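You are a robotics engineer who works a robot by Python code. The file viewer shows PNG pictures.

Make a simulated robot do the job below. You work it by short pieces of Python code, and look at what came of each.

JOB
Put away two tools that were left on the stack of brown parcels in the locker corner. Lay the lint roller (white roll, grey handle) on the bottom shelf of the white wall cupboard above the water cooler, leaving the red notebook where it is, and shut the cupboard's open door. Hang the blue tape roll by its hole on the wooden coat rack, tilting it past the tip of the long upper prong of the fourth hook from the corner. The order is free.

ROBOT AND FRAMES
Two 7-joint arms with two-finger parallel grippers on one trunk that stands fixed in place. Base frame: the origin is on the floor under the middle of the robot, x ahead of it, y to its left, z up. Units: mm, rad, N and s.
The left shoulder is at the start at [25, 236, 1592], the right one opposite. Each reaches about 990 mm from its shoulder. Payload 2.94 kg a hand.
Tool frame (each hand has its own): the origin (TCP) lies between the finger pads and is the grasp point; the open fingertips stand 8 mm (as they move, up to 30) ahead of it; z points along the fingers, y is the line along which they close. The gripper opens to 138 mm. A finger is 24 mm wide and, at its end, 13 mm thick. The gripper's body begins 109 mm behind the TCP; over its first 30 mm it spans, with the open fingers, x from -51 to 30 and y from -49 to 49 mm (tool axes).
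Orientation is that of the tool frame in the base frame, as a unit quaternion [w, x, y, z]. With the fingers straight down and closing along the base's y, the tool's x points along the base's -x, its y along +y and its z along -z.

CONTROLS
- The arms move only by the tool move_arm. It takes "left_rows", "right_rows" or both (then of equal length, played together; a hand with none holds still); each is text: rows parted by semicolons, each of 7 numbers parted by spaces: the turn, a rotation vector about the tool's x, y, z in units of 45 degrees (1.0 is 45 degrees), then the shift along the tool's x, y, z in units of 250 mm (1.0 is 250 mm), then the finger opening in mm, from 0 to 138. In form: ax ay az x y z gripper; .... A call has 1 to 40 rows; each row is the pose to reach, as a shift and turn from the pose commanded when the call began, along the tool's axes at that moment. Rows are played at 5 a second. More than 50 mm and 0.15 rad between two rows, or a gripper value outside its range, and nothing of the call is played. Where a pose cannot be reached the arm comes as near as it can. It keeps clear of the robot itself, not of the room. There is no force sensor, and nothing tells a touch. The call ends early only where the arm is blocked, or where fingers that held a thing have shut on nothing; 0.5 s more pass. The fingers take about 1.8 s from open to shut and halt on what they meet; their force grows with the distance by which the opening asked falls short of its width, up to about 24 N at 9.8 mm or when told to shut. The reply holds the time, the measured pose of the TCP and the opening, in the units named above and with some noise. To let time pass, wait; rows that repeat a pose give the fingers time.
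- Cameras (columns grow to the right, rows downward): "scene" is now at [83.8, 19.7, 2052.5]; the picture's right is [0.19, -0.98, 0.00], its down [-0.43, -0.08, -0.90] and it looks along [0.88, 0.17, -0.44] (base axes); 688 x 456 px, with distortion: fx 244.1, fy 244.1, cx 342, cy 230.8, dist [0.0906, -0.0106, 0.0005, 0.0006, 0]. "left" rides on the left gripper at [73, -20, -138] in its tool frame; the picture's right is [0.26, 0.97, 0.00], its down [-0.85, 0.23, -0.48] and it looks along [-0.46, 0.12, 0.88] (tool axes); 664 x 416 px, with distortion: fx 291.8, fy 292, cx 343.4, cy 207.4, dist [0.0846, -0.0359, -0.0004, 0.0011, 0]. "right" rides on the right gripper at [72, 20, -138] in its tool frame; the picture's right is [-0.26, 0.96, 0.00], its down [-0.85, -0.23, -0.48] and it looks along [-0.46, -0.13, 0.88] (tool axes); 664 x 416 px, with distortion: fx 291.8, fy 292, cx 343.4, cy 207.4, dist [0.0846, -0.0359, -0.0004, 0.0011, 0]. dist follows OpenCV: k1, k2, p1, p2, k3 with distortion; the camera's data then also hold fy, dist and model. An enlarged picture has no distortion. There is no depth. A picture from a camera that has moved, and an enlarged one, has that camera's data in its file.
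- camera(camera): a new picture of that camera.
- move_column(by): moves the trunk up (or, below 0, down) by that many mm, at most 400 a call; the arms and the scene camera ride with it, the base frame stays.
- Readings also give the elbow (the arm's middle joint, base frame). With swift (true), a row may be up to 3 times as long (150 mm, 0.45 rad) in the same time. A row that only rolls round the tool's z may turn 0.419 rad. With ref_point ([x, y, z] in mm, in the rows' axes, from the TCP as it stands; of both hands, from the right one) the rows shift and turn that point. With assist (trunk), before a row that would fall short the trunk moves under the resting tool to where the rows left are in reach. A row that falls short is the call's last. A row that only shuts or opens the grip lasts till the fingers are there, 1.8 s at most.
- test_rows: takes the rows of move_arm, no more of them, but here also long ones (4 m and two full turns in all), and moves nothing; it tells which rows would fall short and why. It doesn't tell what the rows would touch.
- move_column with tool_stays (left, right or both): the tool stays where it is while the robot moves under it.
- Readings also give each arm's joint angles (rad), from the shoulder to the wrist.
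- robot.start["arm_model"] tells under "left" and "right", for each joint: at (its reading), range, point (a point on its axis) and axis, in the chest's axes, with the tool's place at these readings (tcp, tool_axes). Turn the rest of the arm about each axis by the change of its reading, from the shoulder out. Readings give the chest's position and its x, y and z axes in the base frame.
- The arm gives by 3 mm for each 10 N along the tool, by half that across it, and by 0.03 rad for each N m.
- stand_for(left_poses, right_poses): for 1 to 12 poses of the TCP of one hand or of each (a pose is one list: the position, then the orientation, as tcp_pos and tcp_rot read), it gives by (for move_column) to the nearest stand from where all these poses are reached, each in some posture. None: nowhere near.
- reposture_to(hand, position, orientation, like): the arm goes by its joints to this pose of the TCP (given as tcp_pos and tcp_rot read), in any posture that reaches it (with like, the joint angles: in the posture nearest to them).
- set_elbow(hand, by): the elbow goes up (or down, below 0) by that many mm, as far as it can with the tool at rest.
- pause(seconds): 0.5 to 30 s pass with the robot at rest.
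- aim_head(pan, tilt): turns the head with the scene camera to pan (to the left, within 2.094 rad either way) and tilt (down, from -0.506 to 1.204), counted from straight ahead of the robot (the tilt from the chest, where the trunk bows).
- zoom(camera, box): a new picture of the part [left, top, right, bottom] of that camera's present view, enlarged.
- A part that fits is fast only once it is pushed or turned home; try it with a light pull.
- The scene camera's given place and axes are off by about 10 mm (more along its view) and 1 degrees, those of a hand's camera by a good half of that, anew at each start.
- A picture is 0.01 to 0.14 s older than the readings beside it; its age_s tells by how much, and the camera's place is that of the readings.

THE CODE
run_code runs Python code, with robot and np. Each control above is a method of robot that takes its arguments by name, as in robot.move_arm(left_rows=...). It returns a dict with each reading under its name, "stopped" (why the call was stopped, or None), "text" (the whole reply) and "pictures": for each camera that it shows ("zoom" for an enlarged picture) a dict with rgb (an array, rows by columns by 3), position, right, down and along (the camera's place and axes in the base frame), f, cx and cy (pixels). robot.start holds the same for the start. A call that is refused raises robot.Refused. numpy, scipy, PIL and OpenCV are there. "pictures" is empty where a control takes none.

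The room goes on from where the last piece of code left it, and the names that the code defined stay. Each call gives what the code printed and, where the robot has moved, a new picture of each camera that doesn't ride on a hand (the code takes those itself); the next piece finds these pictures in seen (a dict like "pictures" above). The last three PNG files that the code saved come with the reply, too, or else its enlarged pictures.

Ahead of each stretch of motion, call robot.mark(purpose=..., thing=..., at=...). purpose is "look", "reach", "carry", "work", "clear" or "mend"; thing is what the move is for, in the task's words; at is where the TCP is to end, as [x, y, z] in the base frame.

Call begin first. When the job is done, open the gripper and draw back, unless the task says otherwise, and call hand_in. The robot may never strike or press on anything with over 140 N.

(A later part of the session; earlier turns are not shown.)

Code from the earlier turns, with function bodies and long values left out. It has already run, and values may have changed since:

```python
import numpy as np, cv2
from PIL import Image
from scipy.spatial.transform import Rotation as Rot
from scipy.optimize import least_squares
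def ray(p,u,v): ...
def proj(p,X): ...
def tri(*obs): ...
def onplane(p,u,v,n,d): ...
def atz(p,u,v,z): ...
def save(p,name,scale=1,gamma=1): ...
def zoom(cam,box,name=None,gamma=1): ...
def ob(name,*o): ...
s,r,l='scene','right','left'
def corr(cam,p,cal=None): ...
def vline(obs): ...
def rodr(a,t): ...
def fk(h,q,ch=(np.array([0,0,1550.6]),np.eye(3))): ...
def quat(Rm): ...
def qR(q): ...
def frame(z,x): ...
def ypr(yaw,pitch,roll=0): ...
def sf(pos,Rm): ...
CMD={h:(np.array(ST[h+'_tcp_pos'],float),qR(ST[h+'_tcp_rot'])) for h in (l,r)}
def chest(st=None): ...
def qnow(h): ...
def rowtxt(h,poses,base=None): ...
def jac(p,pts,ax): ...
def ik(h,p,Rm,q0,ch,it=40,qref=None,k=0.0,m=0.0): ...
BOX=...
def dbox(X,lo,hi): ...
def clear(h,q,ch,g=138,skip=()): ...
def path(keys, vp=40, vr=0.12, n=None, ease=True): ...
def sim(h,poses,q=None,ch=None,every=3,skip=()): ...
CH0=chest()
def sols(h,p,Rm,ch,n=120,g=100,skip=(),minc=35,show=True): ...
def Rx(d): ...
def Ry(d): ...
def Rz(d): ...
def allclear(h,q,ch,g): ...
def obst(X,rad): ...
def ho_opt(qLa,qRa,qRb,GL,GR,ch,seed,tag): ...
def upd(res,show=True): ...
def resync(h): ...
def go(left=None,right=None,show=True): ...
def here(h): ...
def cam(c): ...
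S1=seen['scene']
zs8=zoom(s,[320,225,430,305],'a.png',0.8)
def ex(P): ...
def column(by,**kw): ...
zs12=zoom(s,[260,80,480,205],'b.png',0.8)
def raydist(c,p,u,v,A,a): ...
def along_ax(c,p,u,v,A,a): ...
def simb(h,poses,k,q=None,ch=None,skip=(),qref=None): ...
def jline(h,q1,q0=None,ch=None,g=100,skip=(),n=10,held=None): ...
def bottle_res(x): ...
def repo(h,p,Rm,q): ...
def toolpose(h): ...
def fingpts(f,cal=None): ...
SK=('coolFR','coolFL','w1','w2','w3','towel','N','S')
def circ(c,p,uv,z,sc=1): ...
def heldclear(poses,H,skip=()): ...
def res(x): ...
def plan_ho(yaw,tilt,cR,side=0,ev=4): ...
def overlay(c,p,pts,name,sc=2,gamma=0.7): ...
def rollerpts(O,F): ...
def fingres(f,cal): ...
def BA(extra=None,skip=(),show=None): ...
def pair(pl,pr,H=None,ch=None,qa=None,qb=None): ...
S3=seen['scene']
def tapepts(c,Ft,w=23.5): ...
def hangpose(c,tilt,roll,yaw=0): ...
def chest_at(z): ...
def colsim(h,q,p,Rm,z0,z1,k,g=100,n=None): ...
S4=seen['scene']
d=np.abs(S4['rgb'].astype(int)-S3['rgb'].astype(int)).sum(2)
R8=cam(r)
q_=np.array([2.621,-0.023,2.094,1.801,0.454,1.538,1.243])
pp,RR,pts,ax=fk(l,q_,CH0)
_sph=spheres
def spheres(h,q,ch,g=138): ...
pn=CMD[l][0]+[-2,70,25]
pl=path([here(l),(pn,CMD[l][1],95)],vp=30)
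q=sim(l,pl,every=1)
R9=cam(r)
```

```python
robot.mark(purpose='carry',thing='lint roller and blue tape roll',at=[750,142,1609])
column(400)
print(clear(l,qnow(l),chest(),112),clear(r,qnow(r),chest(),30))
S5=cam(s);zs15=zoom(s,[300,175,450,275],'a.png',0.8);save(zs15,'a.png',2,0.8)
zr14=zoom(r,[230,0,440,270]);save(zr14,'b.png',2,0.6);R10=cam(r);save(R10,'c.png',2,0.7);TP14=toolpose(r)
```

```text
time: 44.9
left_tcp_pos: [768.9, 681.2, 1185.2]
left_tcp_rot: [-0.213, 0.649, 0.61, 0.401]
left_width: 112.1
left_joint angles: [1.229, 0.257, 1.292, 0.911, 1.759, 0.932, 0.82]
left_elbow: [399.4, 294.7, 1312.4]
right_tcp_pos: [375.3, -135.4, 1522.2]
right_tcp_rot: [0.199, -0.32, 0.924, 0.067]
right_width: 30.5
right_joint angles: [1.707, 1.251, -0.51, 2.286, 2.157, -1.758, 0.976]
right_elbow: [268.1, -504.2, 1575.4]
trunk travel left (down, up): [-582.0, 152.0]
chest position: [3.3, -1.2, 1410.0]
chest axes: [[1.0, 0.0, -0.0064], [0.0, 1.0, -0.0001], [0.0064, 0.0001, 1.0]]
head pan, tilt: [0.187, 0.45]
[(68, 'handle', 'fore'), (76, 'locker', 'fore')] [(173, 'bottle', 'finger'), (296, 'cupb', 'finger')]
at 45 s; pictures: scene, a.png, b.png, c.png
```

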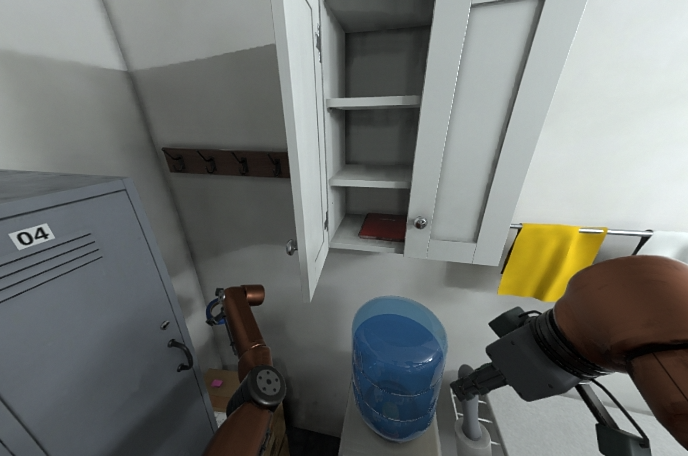

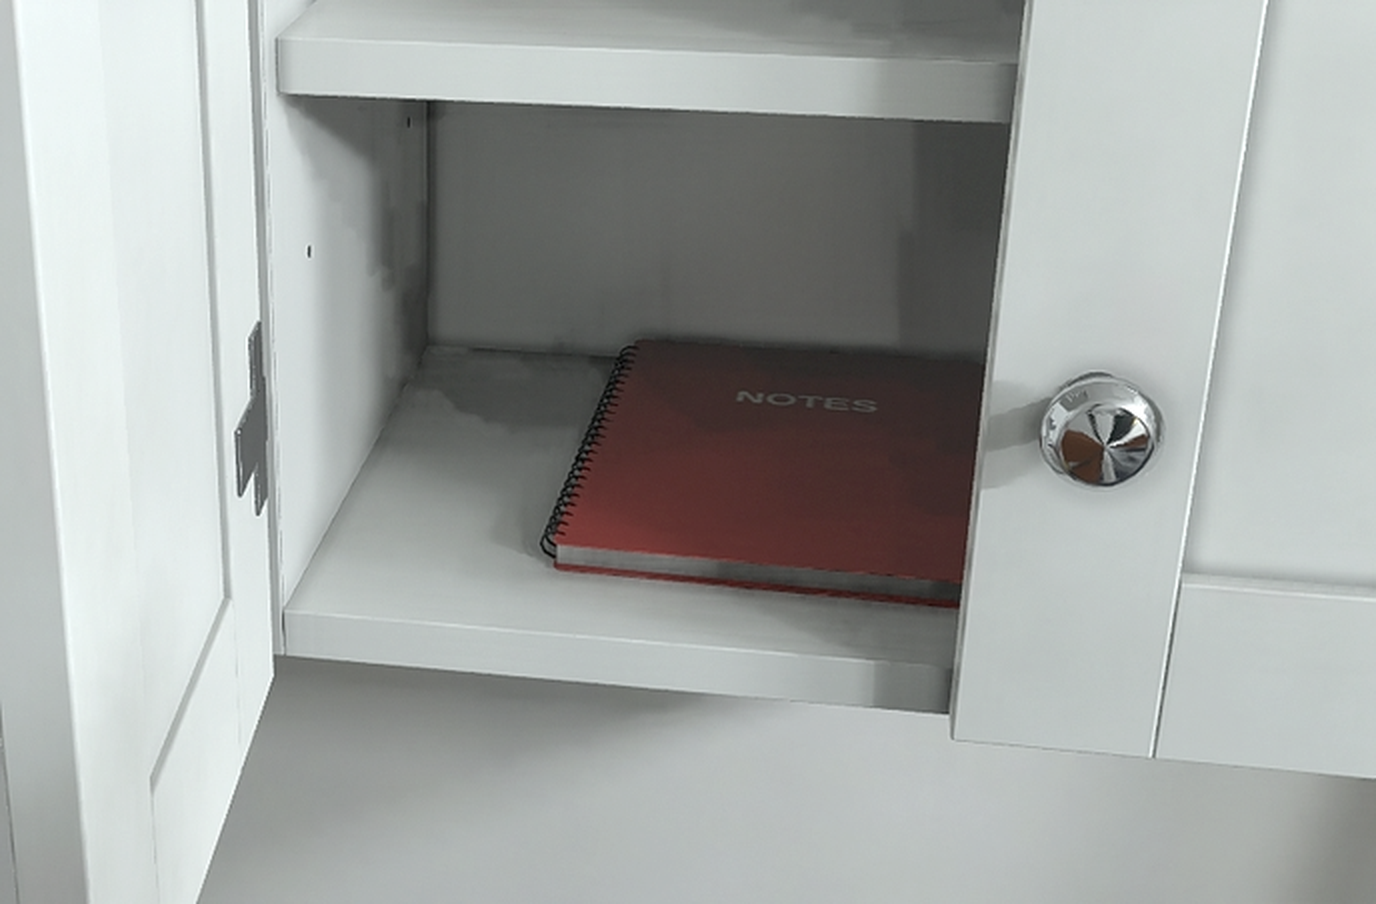

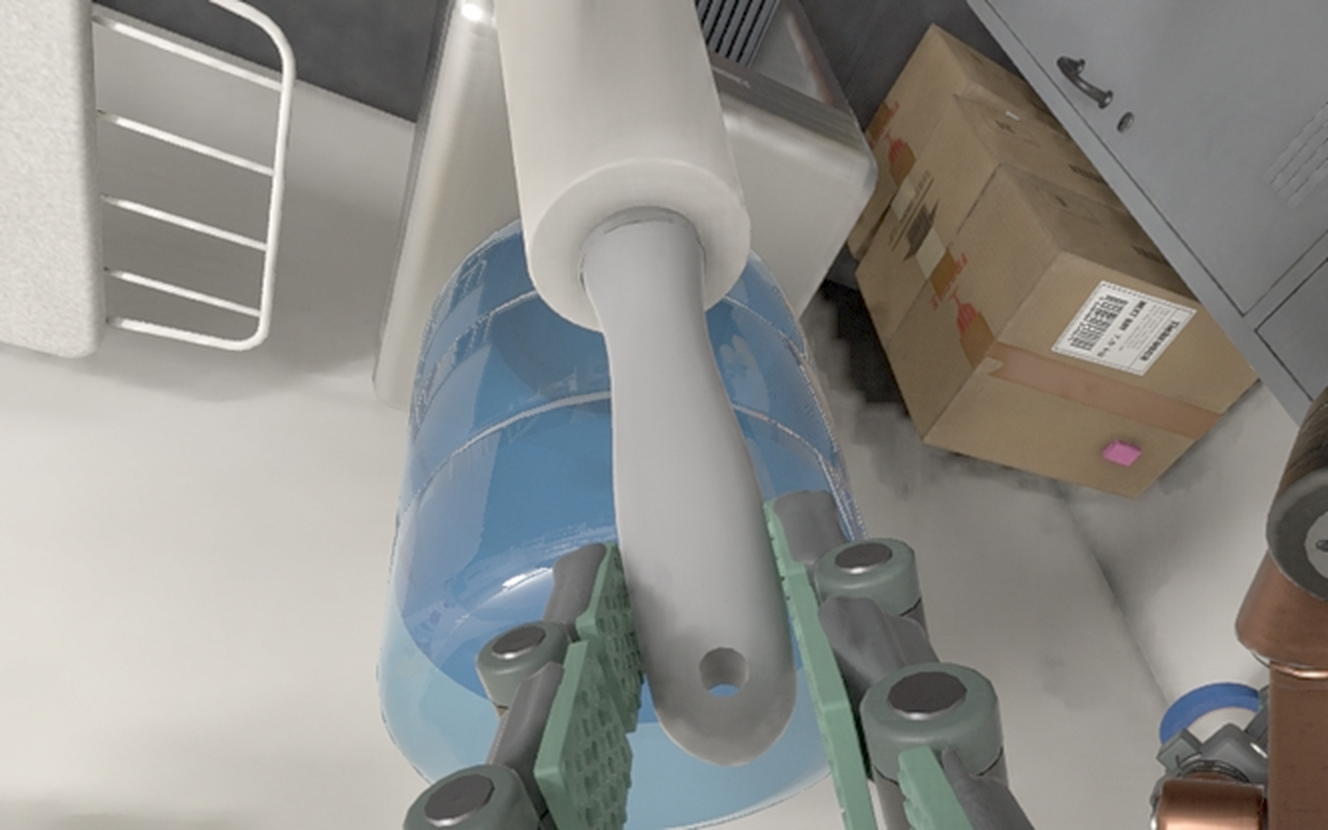

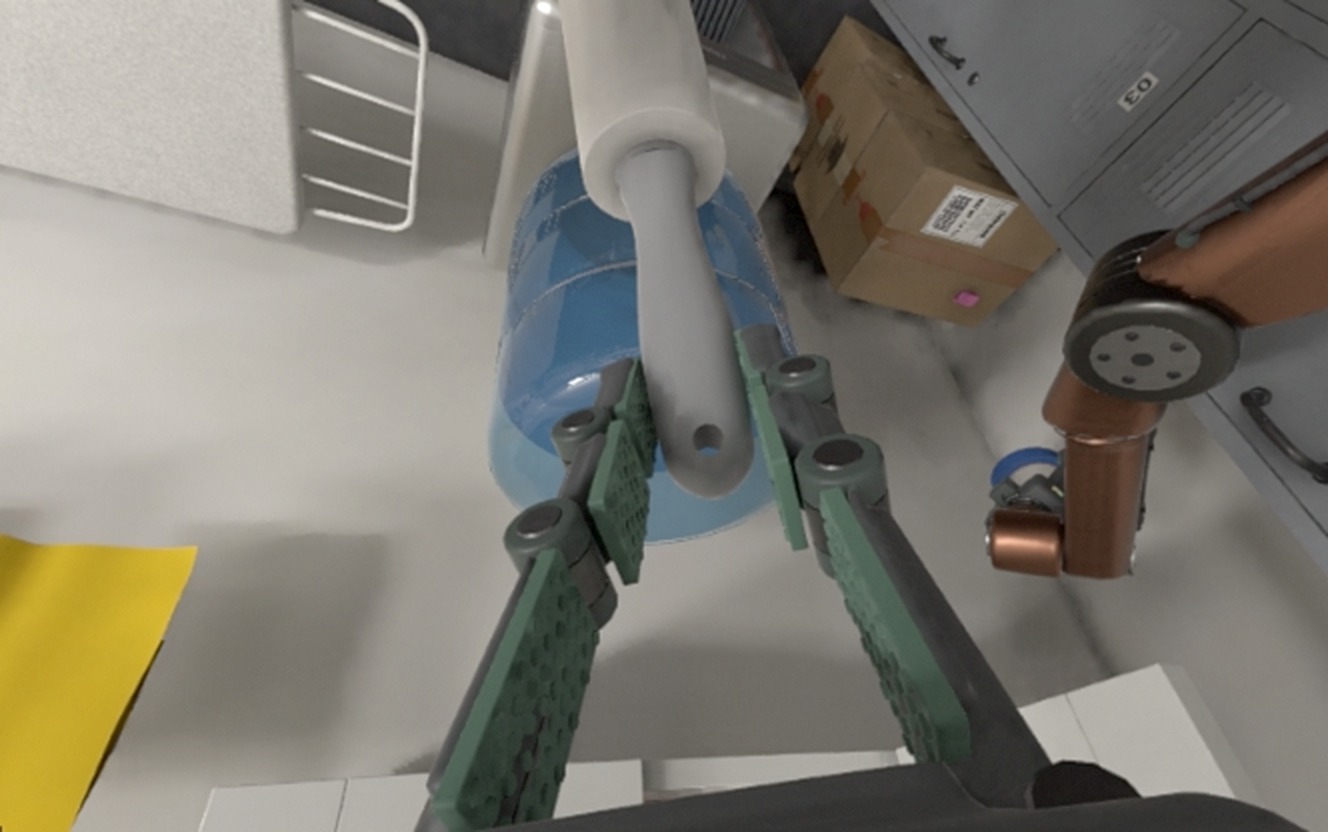

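```python
zs16=zoom(s,[425,345,545,456],'a.png',0.7);save(zs16,'a.png',2,0.7)
zs17=zoom(s,[250,200,350,315],'b.png',0.9);save(zs17,'b.png',2,0.9)
zs18=zoom(s,[250,140,300,190],'c.png',0.6)
for n,(u,v) in dict(shelfLFT=(285,610),shelfLFB=(286,655),shelfLB=(428,346),nbFL=(554,569),nbFLt=(556,543),nbBLt=(637,340),doorBL=(953,739),stileB=(1152,756),pin=(309,251)).items(): ob(n,(s,zs15,u/2-.25,v/2-.25))
ob('sh2',(s,zs15,279/2,93/2),(s,zs8,96,26),(s,zs12,177,1))
ob('odoorB',(r,R10,1158/2,664/2));ob('doorBL',(r,R10,641/2,761/2));ob('label',(r,zr14,1051/2,350/2))
P=BA(ex,SK,('tip4','pl4','shelfLFT','shelfLFB','shelfLB','nbFL','nbFLt','nbBLt','odoorB','odoorB2','doorBL','stileB','sh2','pin','knobL','knobR'))
```

```text
scene [ 1.15 -0.99  0.26] [ -0.4   7.3 -24.7] sd [0.08 0.1  0.07] [1.4 1.5 1.6]
right [-0.33 -0.2   0.3 ] [-2.2 -4.7 -2.3] sd [0.08 0.06 0.09] [0.6 0.6 1.6]
left [-0.58  0.16  0.4 ] [-2.8  6.5 -7.4] sd [0.06 0.07 0.17] [0.6 0.6 1.5]
doorBL [ 696.8  -32.6 1551.8] sd [2.  1.  1.6] [0.2 0.1 0.1 0.2 0.6]
stileB [ 697.1  -93.5 1551.9] sd [2.3 1.1 1.8] [0.1 0.3 0.1 0.3]
shelfLFT [ 716.   190.6 1567.2] sd [2.7 1.3 2. ] [0.1 0.6 0.2 0.4]
shelfLFB [ 716.2  191.2 1550.3] sd [3.1 1.4 2.2] [0.6 1.3 0.2 0.2]
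shelfLB [ 977.7  190.1 1567.2] sd [4.  1.6 2. ] [0.1 0.6 0.2 0.3]
knobR [ 664.5  -62.6 1669.4] sd [2.6 1.1 1.9] [0.1 0.4 0.3]
odoorB [ 463.9  172.  1551.7] sd [1.7 1.5 1.7] [0.6 0.4 0.3 0.7]
odoorB2 [ 461.7  187.2 1552.2] sd [1.4 1.3 1.7] [0.5 0.5 0.9 0.2]
nbFL [ 762.4  104.3 1568.5] sd [3.3 1.2 2.2] [0.  0.3 0.5 0.2]
nbFLt [ 760.1  103.8 1579.8] sd [3.2 1.2 2.2] [0.8 0.1 0.9 0.1]
nbBLt [ 971.2   97.1 1578.4] sd [5.1 1.4 2.5] [0.5 0.6 0.2 0.1]
pin [ 765.3  190.9 1679.9] sd [3.6 1.5 1.9] [0.1 0.1 0.1]
tip4 [ 913.5  459.2 1800.5] sd [2.5 1.6 1.7] [0.1 0.4 0.3]
knobL [ 487.1  217.  1669.9] sd [2.5 1.7 1.7] [0.1 0.1]
pl4 [ 977.   449.1 1718. ] sd [2.7 1.7 1.8] [0.1 0.1]
sh2 [ 732.4  190.5 1742.8] sd [3.3 1.4 1.7] [0.3 0.1 0.2]
at 45 s; pictures: a.png, b.png, c.png
```

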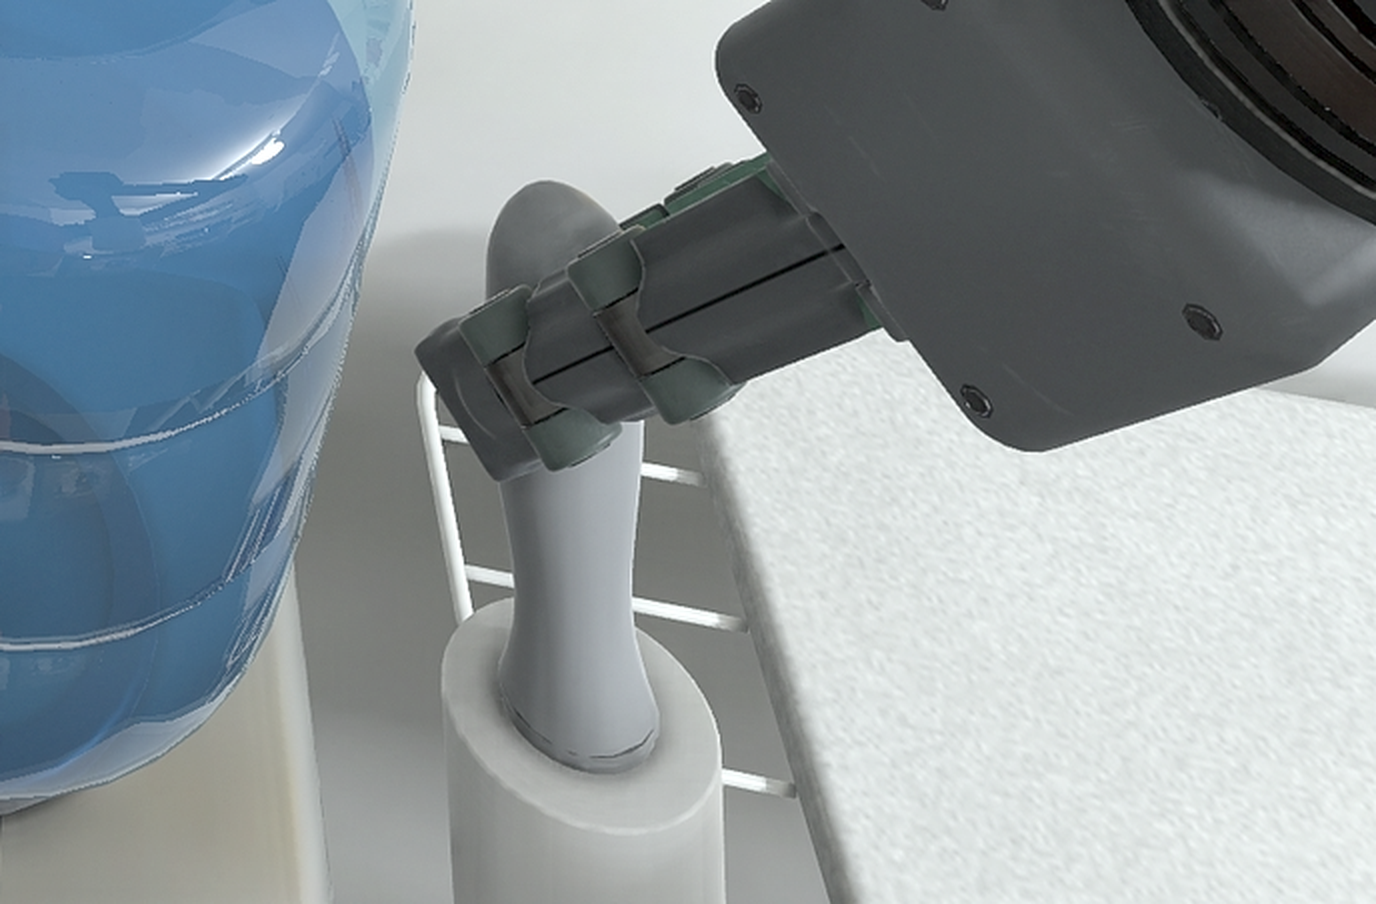

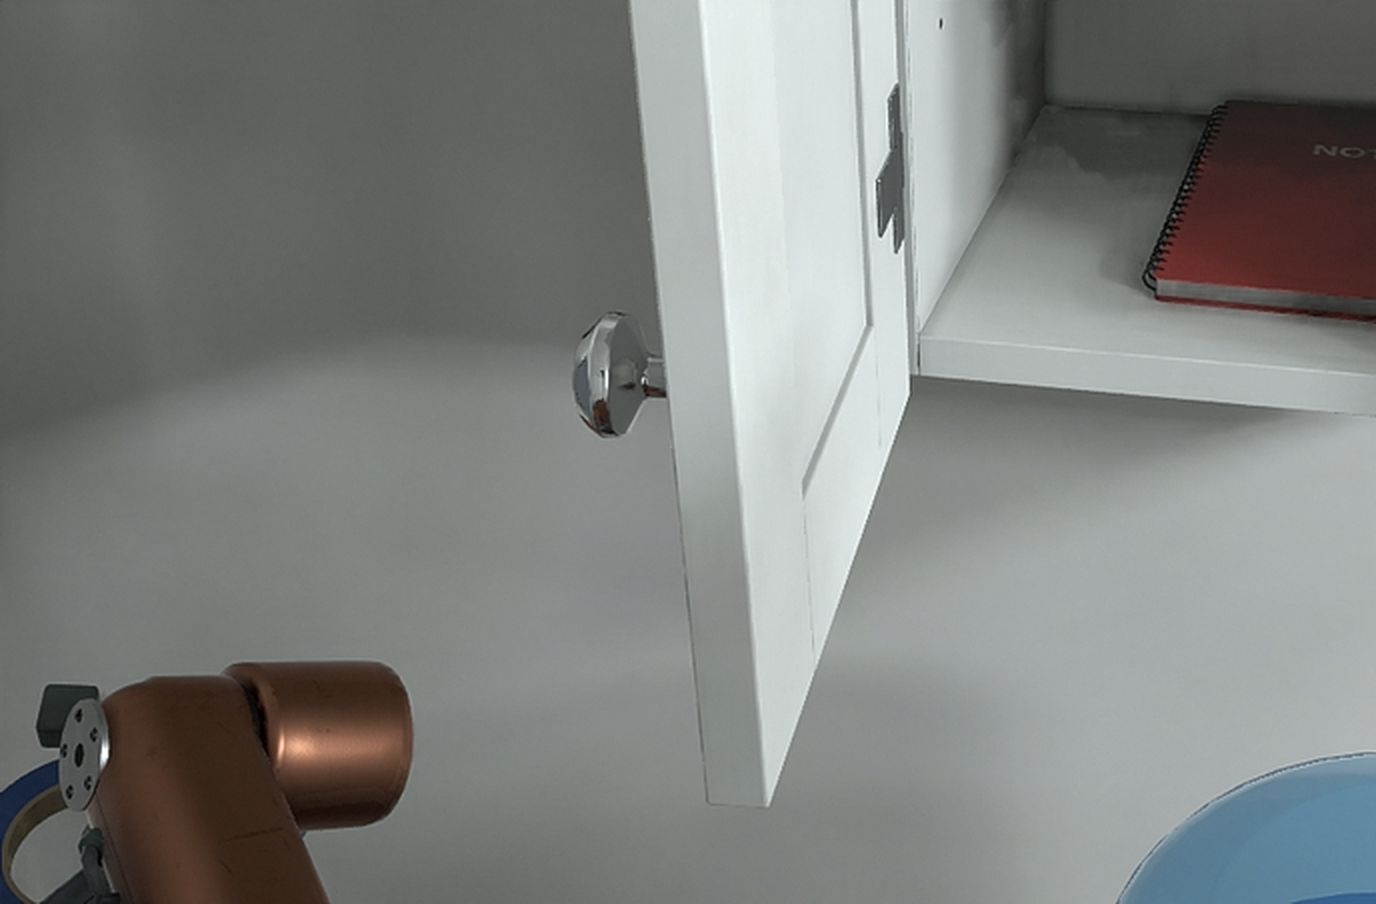

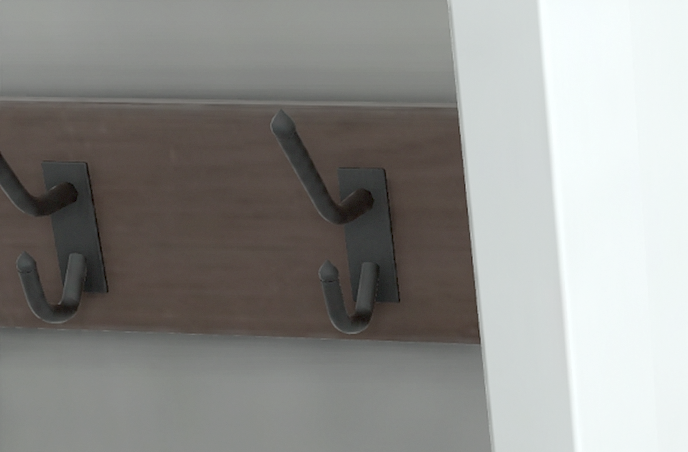

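```python
tp2,tR2=TP14
def rframe(x):  # roller frame in tool coords; origin s=0
    Fr=Rot.from_rotvec([x[3],x[4],0]).as_matrix()@ypr(180,41).T;return x[:3]-146*Fr[:,0],Fr
def f(x):
    Ot,Ft=rframe(x);O=tp2+tR2@Ot;a=tR2@Ft[:,0];out=[]
    for o in [(r,zr14,496,10),(r,zr14,525,235),(r,zr14,697,10),(r,zr14,746,205),(s,zs16,443,700),(s,zs16,453,895),(s,zs16,722,790),(s,zs16,725,895)]: out.append(raydist(o[0],o[1],o[2]/2-.25,o[3]/2-.25,O,a)-25.6)
    for o in [(r,zr14,645,157),(r,zr14,595,330),(r,zr14,720,298),(r,zr14,560,190),(s,zs16,500,599),(s,zs16,635,834),(s,zs16,690,675),(s,zs16,490,762)]:
        X=onplane(corr(o[0],o[1]),o[2]/2-.25,o[3]/2-.25,a,(O+59*a)@a);out.append((np.linalg.norm(X-O-59*a)-25.3)*0.6)
    for o1,o2 in [((r,zr14,615,480),(r,zr14,754,465)),((r,zr14,648,690),(r,zr14,793,660)),((s,zs16,507,520),(s,zs16,633,560))]:
        out.append(0.5*(raydist(o1[0],o1[1],o1[2]/2,o1[3]/2,O,a)-raydist(o2[0],o2[1],o2[2]/2,o2[3]/2,O,a)))
    out.append(x[1])
    return out
so=least_squares(f,[0,0,22,0,0],diff_step=None,jac='3-point') if False else None
def onplane(p,u,v,n,d):
    o,r_=ray(p,u,v);n=np.array(n,float);t=(d-o@n)/(r_@n);return o+t*r_
np.set_printoptions(precision=2)
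so=least_squares(f,[0,0,22,0,0]);print(so.x[:3],np.degrees(so.x[3:]),so.fun.round(1))
Ot,Ft=rframe(so.x)
for y in (-15.2,):
    for x in (12,-12): print('tip corner',(Ft.T@(np.array([x,y,29.5])-Ot)).round(1))
overlay(s,zs16,np.vstack([rollerpts(tp2+tR2@Ot,tR2@Ft),tp2+np.array([[x,y,z] for x in (-12,12) for y,z in ((28,28),(-28,28))]+[[x,y,z] for x in (-51,30) for y in (-49,49) for z in (-109,-139,-185)])@tR2.T]),'a.png')
overlay(r,zr14,rollerpts(tp2+tR2@Ot,tR2@Ft),'b.png')
q=corr(s,zs17)
print('door bottom',[atz(q,u/2,v/2,1551.8) for u,v in ((770,806),(708,802),(910,393))],'hinge',[onplane(q,u/2,v/2,[1,0,0],X) for u,v,X in ((877,180,665),(880,237,665),(903,245,705),(897,85,705))])
print('spiral',[atz(corr(s,zs15),u/2,v/2,1574) for u,v in ((541,545),(619,355))])
```

```text
[ 1.08  0.76 22.3 ] [-0.72 -1.62] [ 0.6  0.3  0.5  0.4  0.6  0.5  0.2  0.4  0.6  0.3 -0.   0.6  0.6  0.5  0.3 -0.6 -0.5 -0.1  0.6  0.8]
tip corner [133.7 -16.    4. ]
tip corner [148.9 -16.  -14.5]
door bottom [array([ 463.5 ,  170.35, 1551.8 ]), array([ 461.85,  187.81, 1551.8 ]), array([ 698.24,  190.46, 1551.8 ])] hinge [array([ 665.  ,  190.19, 1654.82]), array([ 665.  ,  190.02, 1632.98]), array([ 705.  ,  192.8 , 1611.52]), array([ 705.  ,  192.68, 1675.5 ])]
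spiral [array([ 768.93,  110.05, 1574.  ]), array([ 962.06,  103.58, 1574.  ])]
at 45 s; pictures: a.png, b.png
```

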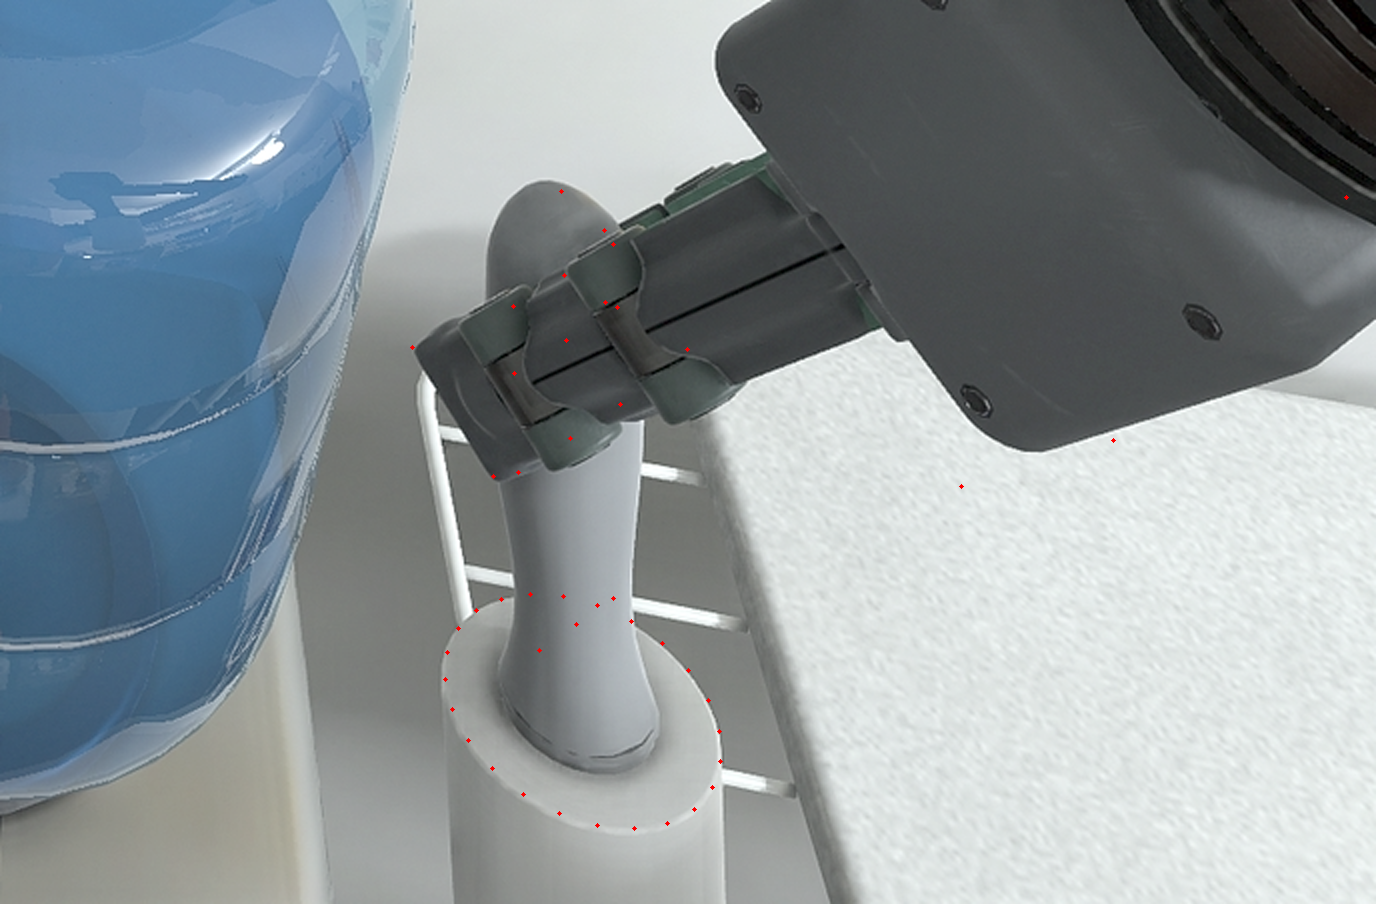

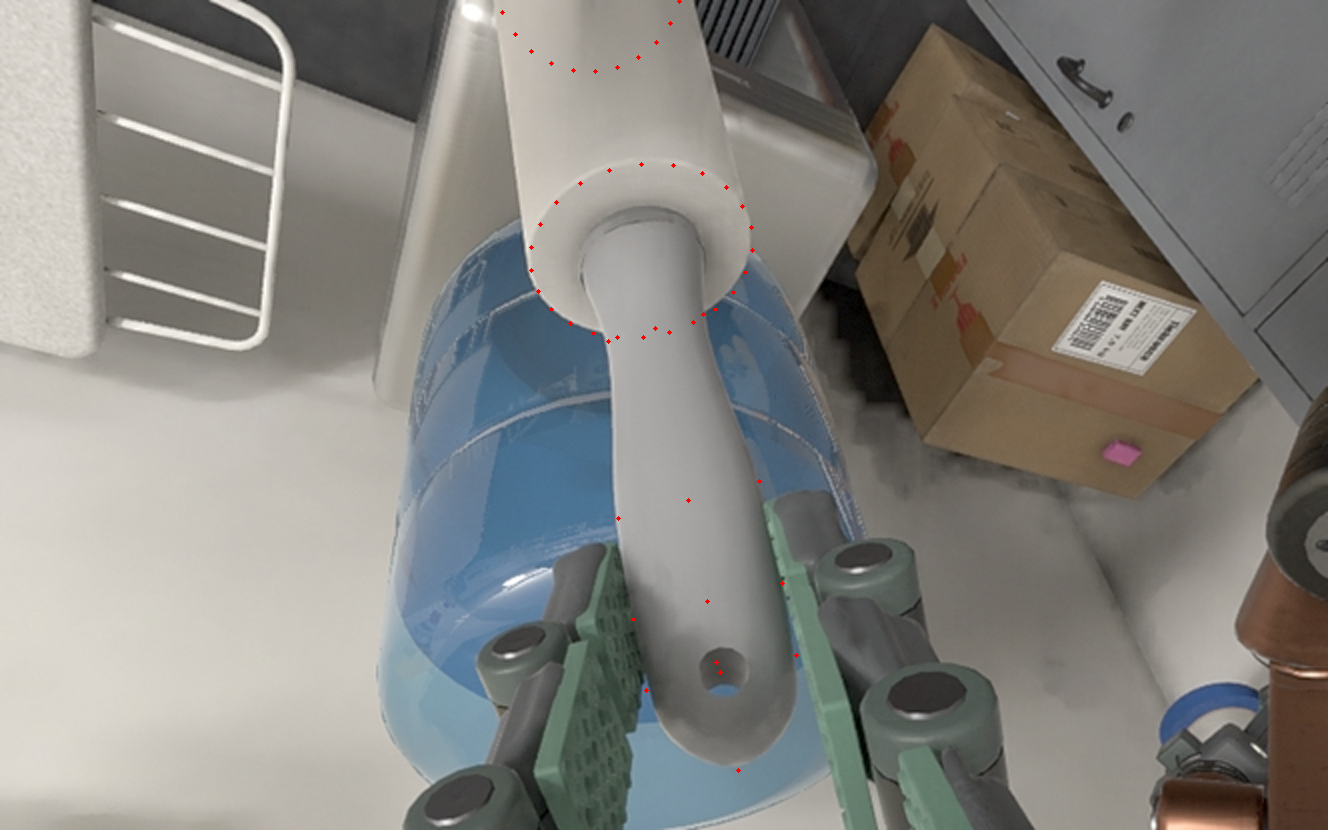

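```python
BOX.update({'cupb':([696,-278,1549],[1000,210,2150]),'door':([461,170,1549],[715,212,2150]),'knob':([468,187,1650],[508,226,1690])})
ZS=1567.2
def putpose(c,yaw=3,roll=10,pitch=0):
    Fw=Rz(yaw)@Ry(pitch)@Rx(roll)@Rz(180);Rm=Fw@Ft.T;return np.array(c,float)-Rm@(Ot+146*Ft[:,0]),Rm
HR=np.array([[*(Ot+Ft[:,0]*t),26 if t<60 else 15] for t in (165,120,80,40,10,-20)])
def gripperpts(g,h=r):
    zt=np.interp(g,[0,30,55,75,96,115,138],[26,29.5,30,28.5,24.5,19,8]);o={}
    o['tip']=[[x,sg*(g/2+y),zt] for x in (-12,12) for sg in (-1,1) for y in (0,13)]
    o['kn']=[[x,sg*y,z] for x in (-14,14) for sg in (-1,1) for y,z in ((g/2+18,zt-30),(g/2+22,zt-68),(46,-100))]
    o['body']=[[x,y,z] for x in (-51,30) for y in (-49,49) for z in (-109,-139,-185)]
    yc=20 if h==r else -20
    o['cam']=[[x,yc+y,z] for x,z in ((91,-127),(108,-162),(55,-147)) for y in (-24,24)]
    return {k:np.array(v,float) for k,v in o.items()}
def cupclear(p,Rm,g,withroller=True):
    o=gripperpts(g);th=np.linspace(0,6.283,17)
    if withroller: o['roll']=Ot+np.array([[sx,25.7*np.cos(t),25.7*np.sin(t)] for sx in (-42,-10,25,59) for t in th])@Ft.T
    out={}
    for k,v in o.items():
        X=p+v@Rm.T;ins=X[:,0]>716
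        for n,d in dict(left=np.where(X[:,0]>450,np.interp(X[:,0],[463,698],[170,190])-X[:,1],99),floor=dbox(X,[716,-270,1550],[978,190,ZS-10])-10,nb=dbox(X,[759,-45,1560],[975,110,1582]),up=dbox(X,[732,-270,1742],[978,190,1760]),back=977-X[:,0],rdoor=dbox(X,[660,-278,1550],[716,-32,2150])).items():
            if n not in out or d.min()<out[n][0]: out[n]=(round(float(d.min()),1),k)
    return {k:v for k,v in out.items() if v[0]<45}
zc=ZS+25.7
kpre=(*putpose([505,95,zc+40],yaw=6,roll=10),10)
pr=path([here(r),([420,-30,1610],ypr(22,56,95),10),kpre],vr=0.145);print(len(pr))
qb=sim(r,pr,every=3);print(heldclear(pr,HR)[::3]);print(min(pair([here(l)]*len(pr),pr,HR)))
for p in pr[-6:]: print(cupclear(p[0],p[1],31))
pin=path([kpre,(*putpose([660,130,zc+22],yaw=4.5),10),(*putpose([755,144,zc+12]),10),(*putpose([769,146,zc]),10)],vp=30)
sim(r,pin,qb,skip=('cupb','door'))
for p in pin: print(p[0].round(),cupclear(p[0],p[1],31))
print(cupclear(*pin[-1][:2],39))
print(robot.test_rows(right_rows=rowtxt(r,pr+pin[::3]+pin[-1:]))['text'])
```

```text
21
0 [ 376. -132. 1526.] [ 1.72  1.23 -0.51  2.28  2.15 -1.77  0.94] err 0.000 elb [ 274. -504. 1577.] [(175, 'bottle', 'finger'), (296, 'door', 'finger')]
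3 [ 387. -105. 1555.] [ 1.78  1.11 -0.51  2.22  2.07 -1.85  0.65] err 0.000 elb [ 304. -465. 1590.] [(185, 'bottle', 'finger'), (269, 'door', 'finger')]
6 [ 401.  -71. 1585.] [ 1.85  0.96 -0.52  2.13  1.97 -1.93  0.28] err 0.000 elb [ 331. -419. 1603.] [(203, 'bottle', 'finger'), (236, 'door', 'finger')]
9 [ 419.  -31. 1609.] [ 1.9   0.84 -0.56  2.06  1.82 -1.98 -0.1 ] err 0.000 elb [ 349. -371. 1615.] [(189, 'door', 'finger'), (210, 'knob', 'finger')]
12 [ 440.    9. 1627.] [ 1.95  0.73 -0.62  2.01  1.65 -1.99 -0.51] err 0.000 elb [ 358. -330. 1624.] [(143, 'door', 'finger'), (161, 'knob', 'finger')]
15 [ 460.   46. 1639.] [ 1.99  0.66 -0.7   1.95  1.5  -1.96 -0.93] err 0.000 elb [ 361. -298. 1632.] [(102, 'door', 'finger'), (119, 'knob', 'finger')]
18 [ 481.   80. 1645.] [ 2.03  0.61 -0.79  1.91  1.37 -1.89 -1.34] err 0.000 elb [ 360. -276. 1638.] [(66, 'door', 'finger'), (83, 'knob', 'finger')]
20 [ 487.   91. 1646.] [ 2.04  0.6  -0.82  1.91  1.33 -1.86 -1.47] err 0.000 elb [ 360. -271. 1639.] [(55, 'door', 'finger'), (72, 'knob', 'finger')]
[(128, 'bottle'), (97, 'bottle'), (52, 'bottle'), (71, 'bottle'), (83, 'cupb'), (37, 'cupb'), (7, 'cupb')]
284
{'rdoor': (20.6, 'roll')}
{'floor': (43.6, 'roll'), 'rdoor': (42.0, 'roll')}
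{'floor': (39.2, 'roll')}
{'floor': (40.3, 'roll')}
{'floor': (43.6, 'roll')}
{}
0 [ 496.   94. 1645.] [ 2.03  0.59 -0.83  1.89  1.31 -1.85 -1.49] err 0.000 elb [ 362. -269. 1637.] [(70, 'knob', 'finger'), (242, 'bottle', 'elbowdisc')]
3 [ 567.  111. 1637.] [ 2.    0.54 -0.91  1.7   1.21 -1.74 -1.61] err 0.000 elb [ 371. -252. 1622.] [(43, 'knob', 'body'), (219, 'bottle', 'elbowdisc')]
6 [ 647.  128. 1628.] [ 2.    0.46 -0.99  1.44  1.14 -1.61 -1.76] err 0.000 elb [ 377. -221. 1610.] [(25, 'knob', 'body'), (195, 'bottle', 'elbowdisc')]
9 [ 729.  140. 1620.] [ 2.03  0.32 -1.05  1.07  1.11 -1.45 -1.93] err 0.000 elb [ 374. -171. 1603.] [(27, 'knob', 'fore'), (174, 'bottle', 'elbowdisc')]
11 [ 751.  143. 1606.] [ 2.02  0.28 -1.07  0.98  1.1  -1.4  -1.97] err 0.000 elb [ 375. -157. 1595.] [(15, 'knob', 'fore'), (163, 'bottle', 'elbowdisc')]
[ 496.   94. 1645.] {'left': (44.4, 'kn'), 'floor': (41.6, 'roll')}
[ 514.   98. 1643.] {'left': (41.2, 'kn'), 'floor': (37.2, 'roll')}
[ 540.  105. 1640.] {'left': (36.7, 'kn'), 'floor': (34.0, 'roll'), 'nb': (26.3, 'roll')}
[ 567.  111. 1637.] {'left': (32.4, 'roll'), 'floor': (30.9, 'roll'), 'nb': (21.8, 'roll')}
[ 594.  117. 1634.] {'left': (22.5, 'body'), 'floor': (27.8, 'roll'), 'nb': (19.9, 'roll')}
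[ 620.  123. 1631.] {'left': (18.7, 'body'), 'floor': (24.8, 'roll'), 'nb': (18.2, 'roll')}
[ 647.  128. 1628.] {'left': (15.3, 'body'), 'floor': (21.9, 'roll'), 'nb': (18.2, 'roll')}
[ 675.  132. 1626.] {'left': (12.2, 'body'), 'floor': (19.8, 'roll'), 'nb': (18.9, 'roll')}
[ 702.  136. 1624.] {'left': (9.4, 'body'), 'floor': (17.8, 'roll'), 'nb': (19.2, 'roll')}
[ 729.  140. 1620.] {'left': (7.1, 'body'), 'floor': (14.3, 'roll'), 'nb': (16.7, 'tip'), 'up': (39.5, 'cam'), 'back': (41.4, 'roll')}
[ 745.  142. 1613.] {'left': (6.0, 'body'), 'floor': (7.1, 'roll'), 'nb': (10.4, 'tip'), 'up': (23.3, 'cam'), 'back': (25.2, 'roll')}
[ 751.  143. 1606.] {'left': (5.7, 'body'), 'floor': (0.4, 'roll'), 'nb': (11.3, 'tip'), 'up': (17.0, 'cam'), 'back': (18.9, 'roll')}
{'left': (5.7, 'body'), 'floor': (0.4, 'roll'), 'nb': (7.4, 'tip'), 'up': (17.0, 'cam'), 'back': (18.9, 'roll')}
every row is in reach
at 45 s; pictures: scene
```

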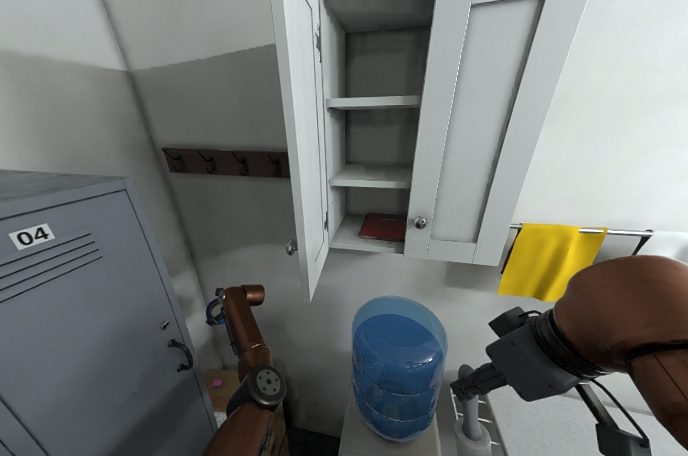

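```python
def wristpts(h,q,ch):
    p,Rm,pts,ax=fk(h,q,ch);fe=pts[4]+ax[4]*((pts[5]-pts[4])@ax[4]);u=(fe-pts[5])/np.linalg.norm(fe-pts[5]);v=np.cross(u,ax[4]);th=np.linspace(0,6.283,17)
    X=[pts[5]+u*t+rad*(np.cos(a)*v+np.sin(a)*ax[4]) for t,rad in ((-53,42),(0,42),(60,42),(104,36)) for a in th]
    d=(pts[4]-fe)/np.linalg.norm(pts[4]-fe)
    X+=[fe+d*t+45*(np.cos(a)*v+np.sin(a)*u) for t in range(0,240,20) for a in th]
    return np.array(X),u
def doorclear(X,ang=0):
    H=np.array([707,200,0]);Y=(X-H)@Rz(ang)+H
    d=np.array([698-463,190-170.3,0]);d/=np.linalg.norm(d);Z=np.stack([(Y-[463,170.3,0])@d,(Y-[463,170.3,0])@np.cross([0,0,1],d),Y[:,2]],1)
    return dbox(Z,[0,0,1550],[240,18,2150]).min().round(1)
for zch in (1410,1550):
  c=chest_at(zch) if zch>1410 else chest()
  for roll,yaw in ((10,3),(16,4),(22,4)):
    kpre=(*putpose([495,95,zc+40],yaw=8,roll=roll),10)
    st=(CMD[r][0]+[0,0,zch-1410],CMD[r][1],10)
    pr=path([st,([410,-20,1620 if zch==1410 else 1660],ypr(25,56,98),10),kpre],vr=0.145)
    pin=path([kpre,(*putpose([660,130,zc+22],yaw=yaw+2,roll=roll),10),(*putpose([755,143,zc+12],yaw,roll),10),(*putpose([769,145,zc],yaw,roll),10)],vp=30)
    q=qnow(r);m6=0;dc=[]
    for p,Rm,g in pr+pin:
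        q,e=ik(r,p,Rm,q,c);m6=min(m6,q[5]);dc.append(doorclear(wristpts(r,q,c)[0]))
    print(zch,roll,q.round(2),round(m6,2),min(dc),wristpts(r,q,c)[1],fk(r,q,c)[2][5].round(),cupclear(*pin[-1][:2],39))
```

```text
1410 10 [ 2.01  0.29 -1.06  0.98  1.1  -1.4  -1.98] -1.98 0.0 [-0.61  0.48 -0.63] [ 554.  101. 1766.] {'left': (6.7, 'body'), 'floor': (0.4, 'roll'), 'nb': (6.4, 'tip'), 'up': (17.0, 'cam'), 'back': (18.9, 'roll')}
1410 16 [ 1.96  0.33 -1.01  1.07  1.09 -1.36 -1.91] -1.98 13.4 [-0.64  0.48 -0.61] [ 556.   79. 1762.] {'left': (6.4, 'roll'), 'floor': (0.2, 'roll'), 'nb': (7.2, 'tip'), 'up': (15.2, 'cam'), 'back': (18.7, 'roll')}
1410 22 [ 1.92  0.37 -0.97  1.14  1.07 -1.33 -1.83] -1.98 31.0 [-0.65  0.47 -0.59] [ 558.   62. 1755.] {'left': (6.2, 'roll'), 'floor': (-0.1, 'tip'), 'nb': (5.8, 'tip'), 'up': (17.1, 'cam'), 'back': (18.7, 'roll')}
1550 10 [ 1.81  0.37 -1.21  1.32  0.97 -1.31 -1.72] -1.85 12.4 [-0.64  0.24 -0.73] [ 554.  100. 1766.] {'left': (6.7, 'body'), 'floor': (0.4, 'roll'), 'nb': (6.4, 'tip'), 'up': (17.0, 'cam'), 'back': (18.9, 'roll')}
1550 16 [ 1.76  0.41 -1.17  1.37  0.95 -1.26 -1.67] -1.85 32.4 [-0.65  0.26 -0.71] [ 556.   79. 1762.] {'left': (6.4, 'roll'), 'floor': (0.2, 'roll'), 'nb': (7.2, 'tip'), 'up': (15.2, 'cam'), 'back': (18.7, 'roll')}
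1550 22 [ 1.71  0.44 -1.14  1.42  0.93 -1.21 -1.6 ] -1.85 48.6 [-0.65  0.27 -0.71] [ 558.   62. 1755.] {'left': (6.2, 'roll'), 'floor': (-0.1, 'tip'), 'nb': (5.8, 'tip'), 'up': (17.1, 'cam'), 'back': (18.7, 'roll')}
at 45 s; pictures: none, as the robot has not moved
```

```python
for k in (0,0.1,0.4): print(colsim(l,qnow(l),*CMD[l],1410,1556,k,112))
column(146)
print(clear(l,qnow(l),chest(),112),clear(r,qnow(r),chest(),30))
rollp,yawp=14,3.5
kpre=(*putpose([500,97,zc+40],yaw=8,roll=rollp),10)
pr=path([here(r),([405,-15,1665],ypr(26,56,98),10),kpre],vr=0.145);print(len(pr))
qb=sim(r,pr,every=3);print(heldclear(pr,HR)[::2]);print(min(pair([here(l)]*len(pr),pr,HR)))
for p in pr[-8:]: print(cupclear(p[0],p[1],31))
print(allclear(r,qb,chest(),31)[0].round())
print(robot.test_rows(right_rows=rowtxt(r,pr))['text'])
```

```text
(array([1.23, 0.27, 1.29, 0.88, 1.75, 0.93, 0.84]), np.float64(0.0), (50, 'door', 'elbowdisc', 1556))
(array([1.3 , 0.25, 1.47, 0.89, 1.59, 0.84, 0.82]), np.float64(0.0), (30, 'door', 'elbowdisc', 1556))
(array([1.36, 0.25, 1.6 , 0.89, 1.47, 0.78, 0.83]), np.float64(0.0), (21, 'door', 'elbowdisc', 1556))
time: 47.6
left_tcp_pos: [768.2, 681.3, 1331.9]
left_tcp_rot: [-0.215, 0.648, 0.611, 0.4]
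left_width: 112.1
left_joint angles: [1.253, 0.255, 1.358, 0.89, 1.689, 0.897, 0.831]
left_elbow: [396.7, 289.1, 1473.2]
right_tcp_pos: [375.9, -133.9, 1670.3]
right_tcp_rot: [0.199, -0.32, 0.924, 0.067]
right_width: 30.5
right_joint angles: [1.689, 1.237, -0.497, 2.286, 2.147, -1.766, 0.979]
right_elbow: [268.8, -506.4, 1721.0]
trunk travel left (down, up): [-728.0, 6.0]
chest position: [1.5, -0.4, 1557.1]
chest axes: [[1.0, 0.0, 0.0], [0.0, 1.0, 0.0], [0.0, 0.0, 1.0]]
head pan, tilt: [0.187, 0.45]
[(40, 'door', 'elbowdisc'), (78, 'locker', 'fore')] [(292, 'door', 'finger'), (295, 'cupb', 'finger')]
20
0 [ 376. -130. 1670.] [ 1.69  1.22 -0.5   2.29  2.14 -1.77  0.95] err 0.000 elb [ 276. -501. 1720.] [(293, 'door', 'finger'), (296, 'bottle', 'finger')]
3 [ 381.  -95. 1670.] [ 1.71  1.1  -0.5   2.31  2.04 -1.8   0.67] err 0.000 elb [ 309. -469. 1719.] [(262, 'door', 'finger'), (281, 'knob', 'finger')]
6 [ 391.  -54. 1668.] [ 1.73  0.96 -0.53  2.31  1.91 -1.83  0.33] err 0.000 elb [ 341. -427. 1717.] [(221, 'door', 'finger'), (240, 'knob', 'finger')]
9 [ 407.  -10. 1665.] [ 1.76  0.83 -0.61  2.31  1.73 -1.86 -0.02] err 0.000 elb [ 365. -382. 1716.] [(171, 'door', 'finger'), (189, 'knob', 'finger')]
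12 [ 429.   29. 1660.] [ 1.78  0.73 -0.72  2.3   1.52 -1.86 -0.41] err 0.000 elb [ 379. -345. 1714.] [(124, 'door', 'finger'), (142, 'knob', 'finger')]
15 [ 454.   63. 1653.] [ 1.8   0.68 -0.85  2.28  1.33 -1.81 -0.82] err 0.000 elb [ 386. -322. 1713.] [(85, 'door', 'finger'), (103, 'knob', 'finger')]
18 [ 479.   89. 1647.] [ 1.81  0.65 -0.97  2.26  1.16 -1.73 -1.18] err 0.000 elb [ 388. -312. 1712.] [(58, 'door', 'finger'), (75, 'knob', 'finger')]
19 [ 483.   92. 1646.] [ 1.81  0.65 -0.98  2.25  1.14 -1.72 -1.23] err 0.000 elb [ 388. -311. 1712.] [(55, 'door', 'finger'), (72, 'knob', 'finger')]
[(173, 'bottle'), (153, 'bottle'), (129, 'bottle'), (114, 'bottle'), (118, 'bottle'), (127, 'cupb'), (87, 'cupb'), (53, 'cupb'), (26, 'cupb'), (8, 'cupb')]
166
{}
{'rdoor': (39.3, 'roll')}
{'rdoor': (38.9, 'roll')}
{}
{}
{}
{}
{'left': (40.4, 'roll')}
[ 418.  440. 1144. 1056.  680.  198.   45.   62.  500.  767.  251.   99.  103.]
every row is in reach
at 48 s; pictures: scene
```

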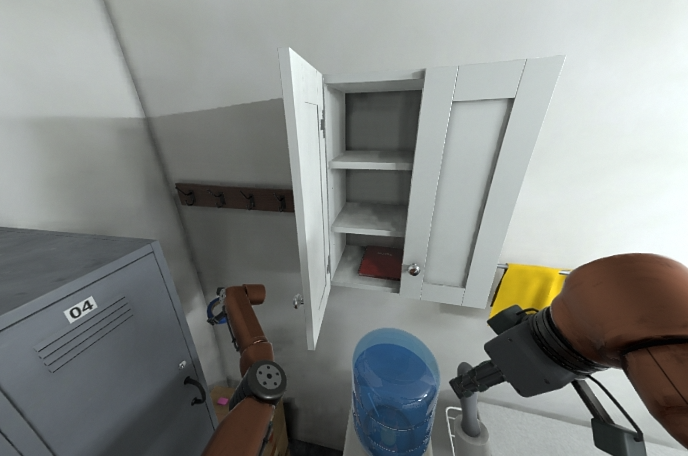

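```python
robot.mark(purpose='carry',thing='lint roller',at=[751,142,1606])
go(None,pr)
def shelfpts():
    pts=[]
    def line(a,b,n): pts.extend(np.linspace(a,b,n))
    line([716,190.6,ZS],[977.7,190.1,ZS],14);line([716,190.6,ZS],[716,-30,ZS],12);line([977.7,190.1,ZS],[977.7,110,ZS],5);line([760.5,103.8,1579.5],[971.2,97.1,1579],11);line([732.4,190.5,1742.8],[732.4,-30,1742.8],12);line([463.5,171,1551.8],[698,190.5,1551.8],12)
    return np.array(pts)
tp2,tR2=toolpose(r);R11=cam(r);overlay(r,R11,np.vstack([rollerpts(tp2+tR2@Ot,tR2@Ft),shelfpts()]),'a.png')
zr15=zoom(r,[230,0,440,270]);overlay(r,zr15,np.vstack([rollerpts(tp2+tR2@Ot,tR2@Ft),shelfpts()]),'b.png')
```

```text
time: 52.7
left_tcp_pos: [768.5, 680.8, 1331.6]
left_tcp_rot: [-0.214, 0.649, 0.61, 0.401]
left_width: 112.1
left_joint angles: [1.255, 0.255, 1.358, 0.89, 1.689, 0.897, 0.829]
left_elbow: [399.7, 292.6, 1470.7]
right_tcp_pos: [483.8, 91.5, 1645.9]
right_tcp_rot: [-0.145, 0.898, 0.012, 0.414]
right_width: 29.7
right_joint angles: [1.902, 0.721, -1.082, 2.257, 1.189, -1.604, -1.189]
right_elbow: [368.2, -326.3, 1747.1]
right joints allow a turn about the tool's z of: [4.363, -1.92]
trunk travel left (down, up): [-728.0, 6.0]
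chest position: [1.4, 0.1, 1556.9]
chest axes: [[1.0, 0.0, 0.0001], [0.0, 1.0, -0.0004], [-0.0001, 0.0004, 1.0]]
head pan, tilt: [0.187, 0.45]
right err [ 1.2 -0.3 -0. ] [ 0.03  0.19 -0.1 ] chest [1.4, 0.1, 1556.9]
at 53 s; pictures: scene, a.png, b.png
```

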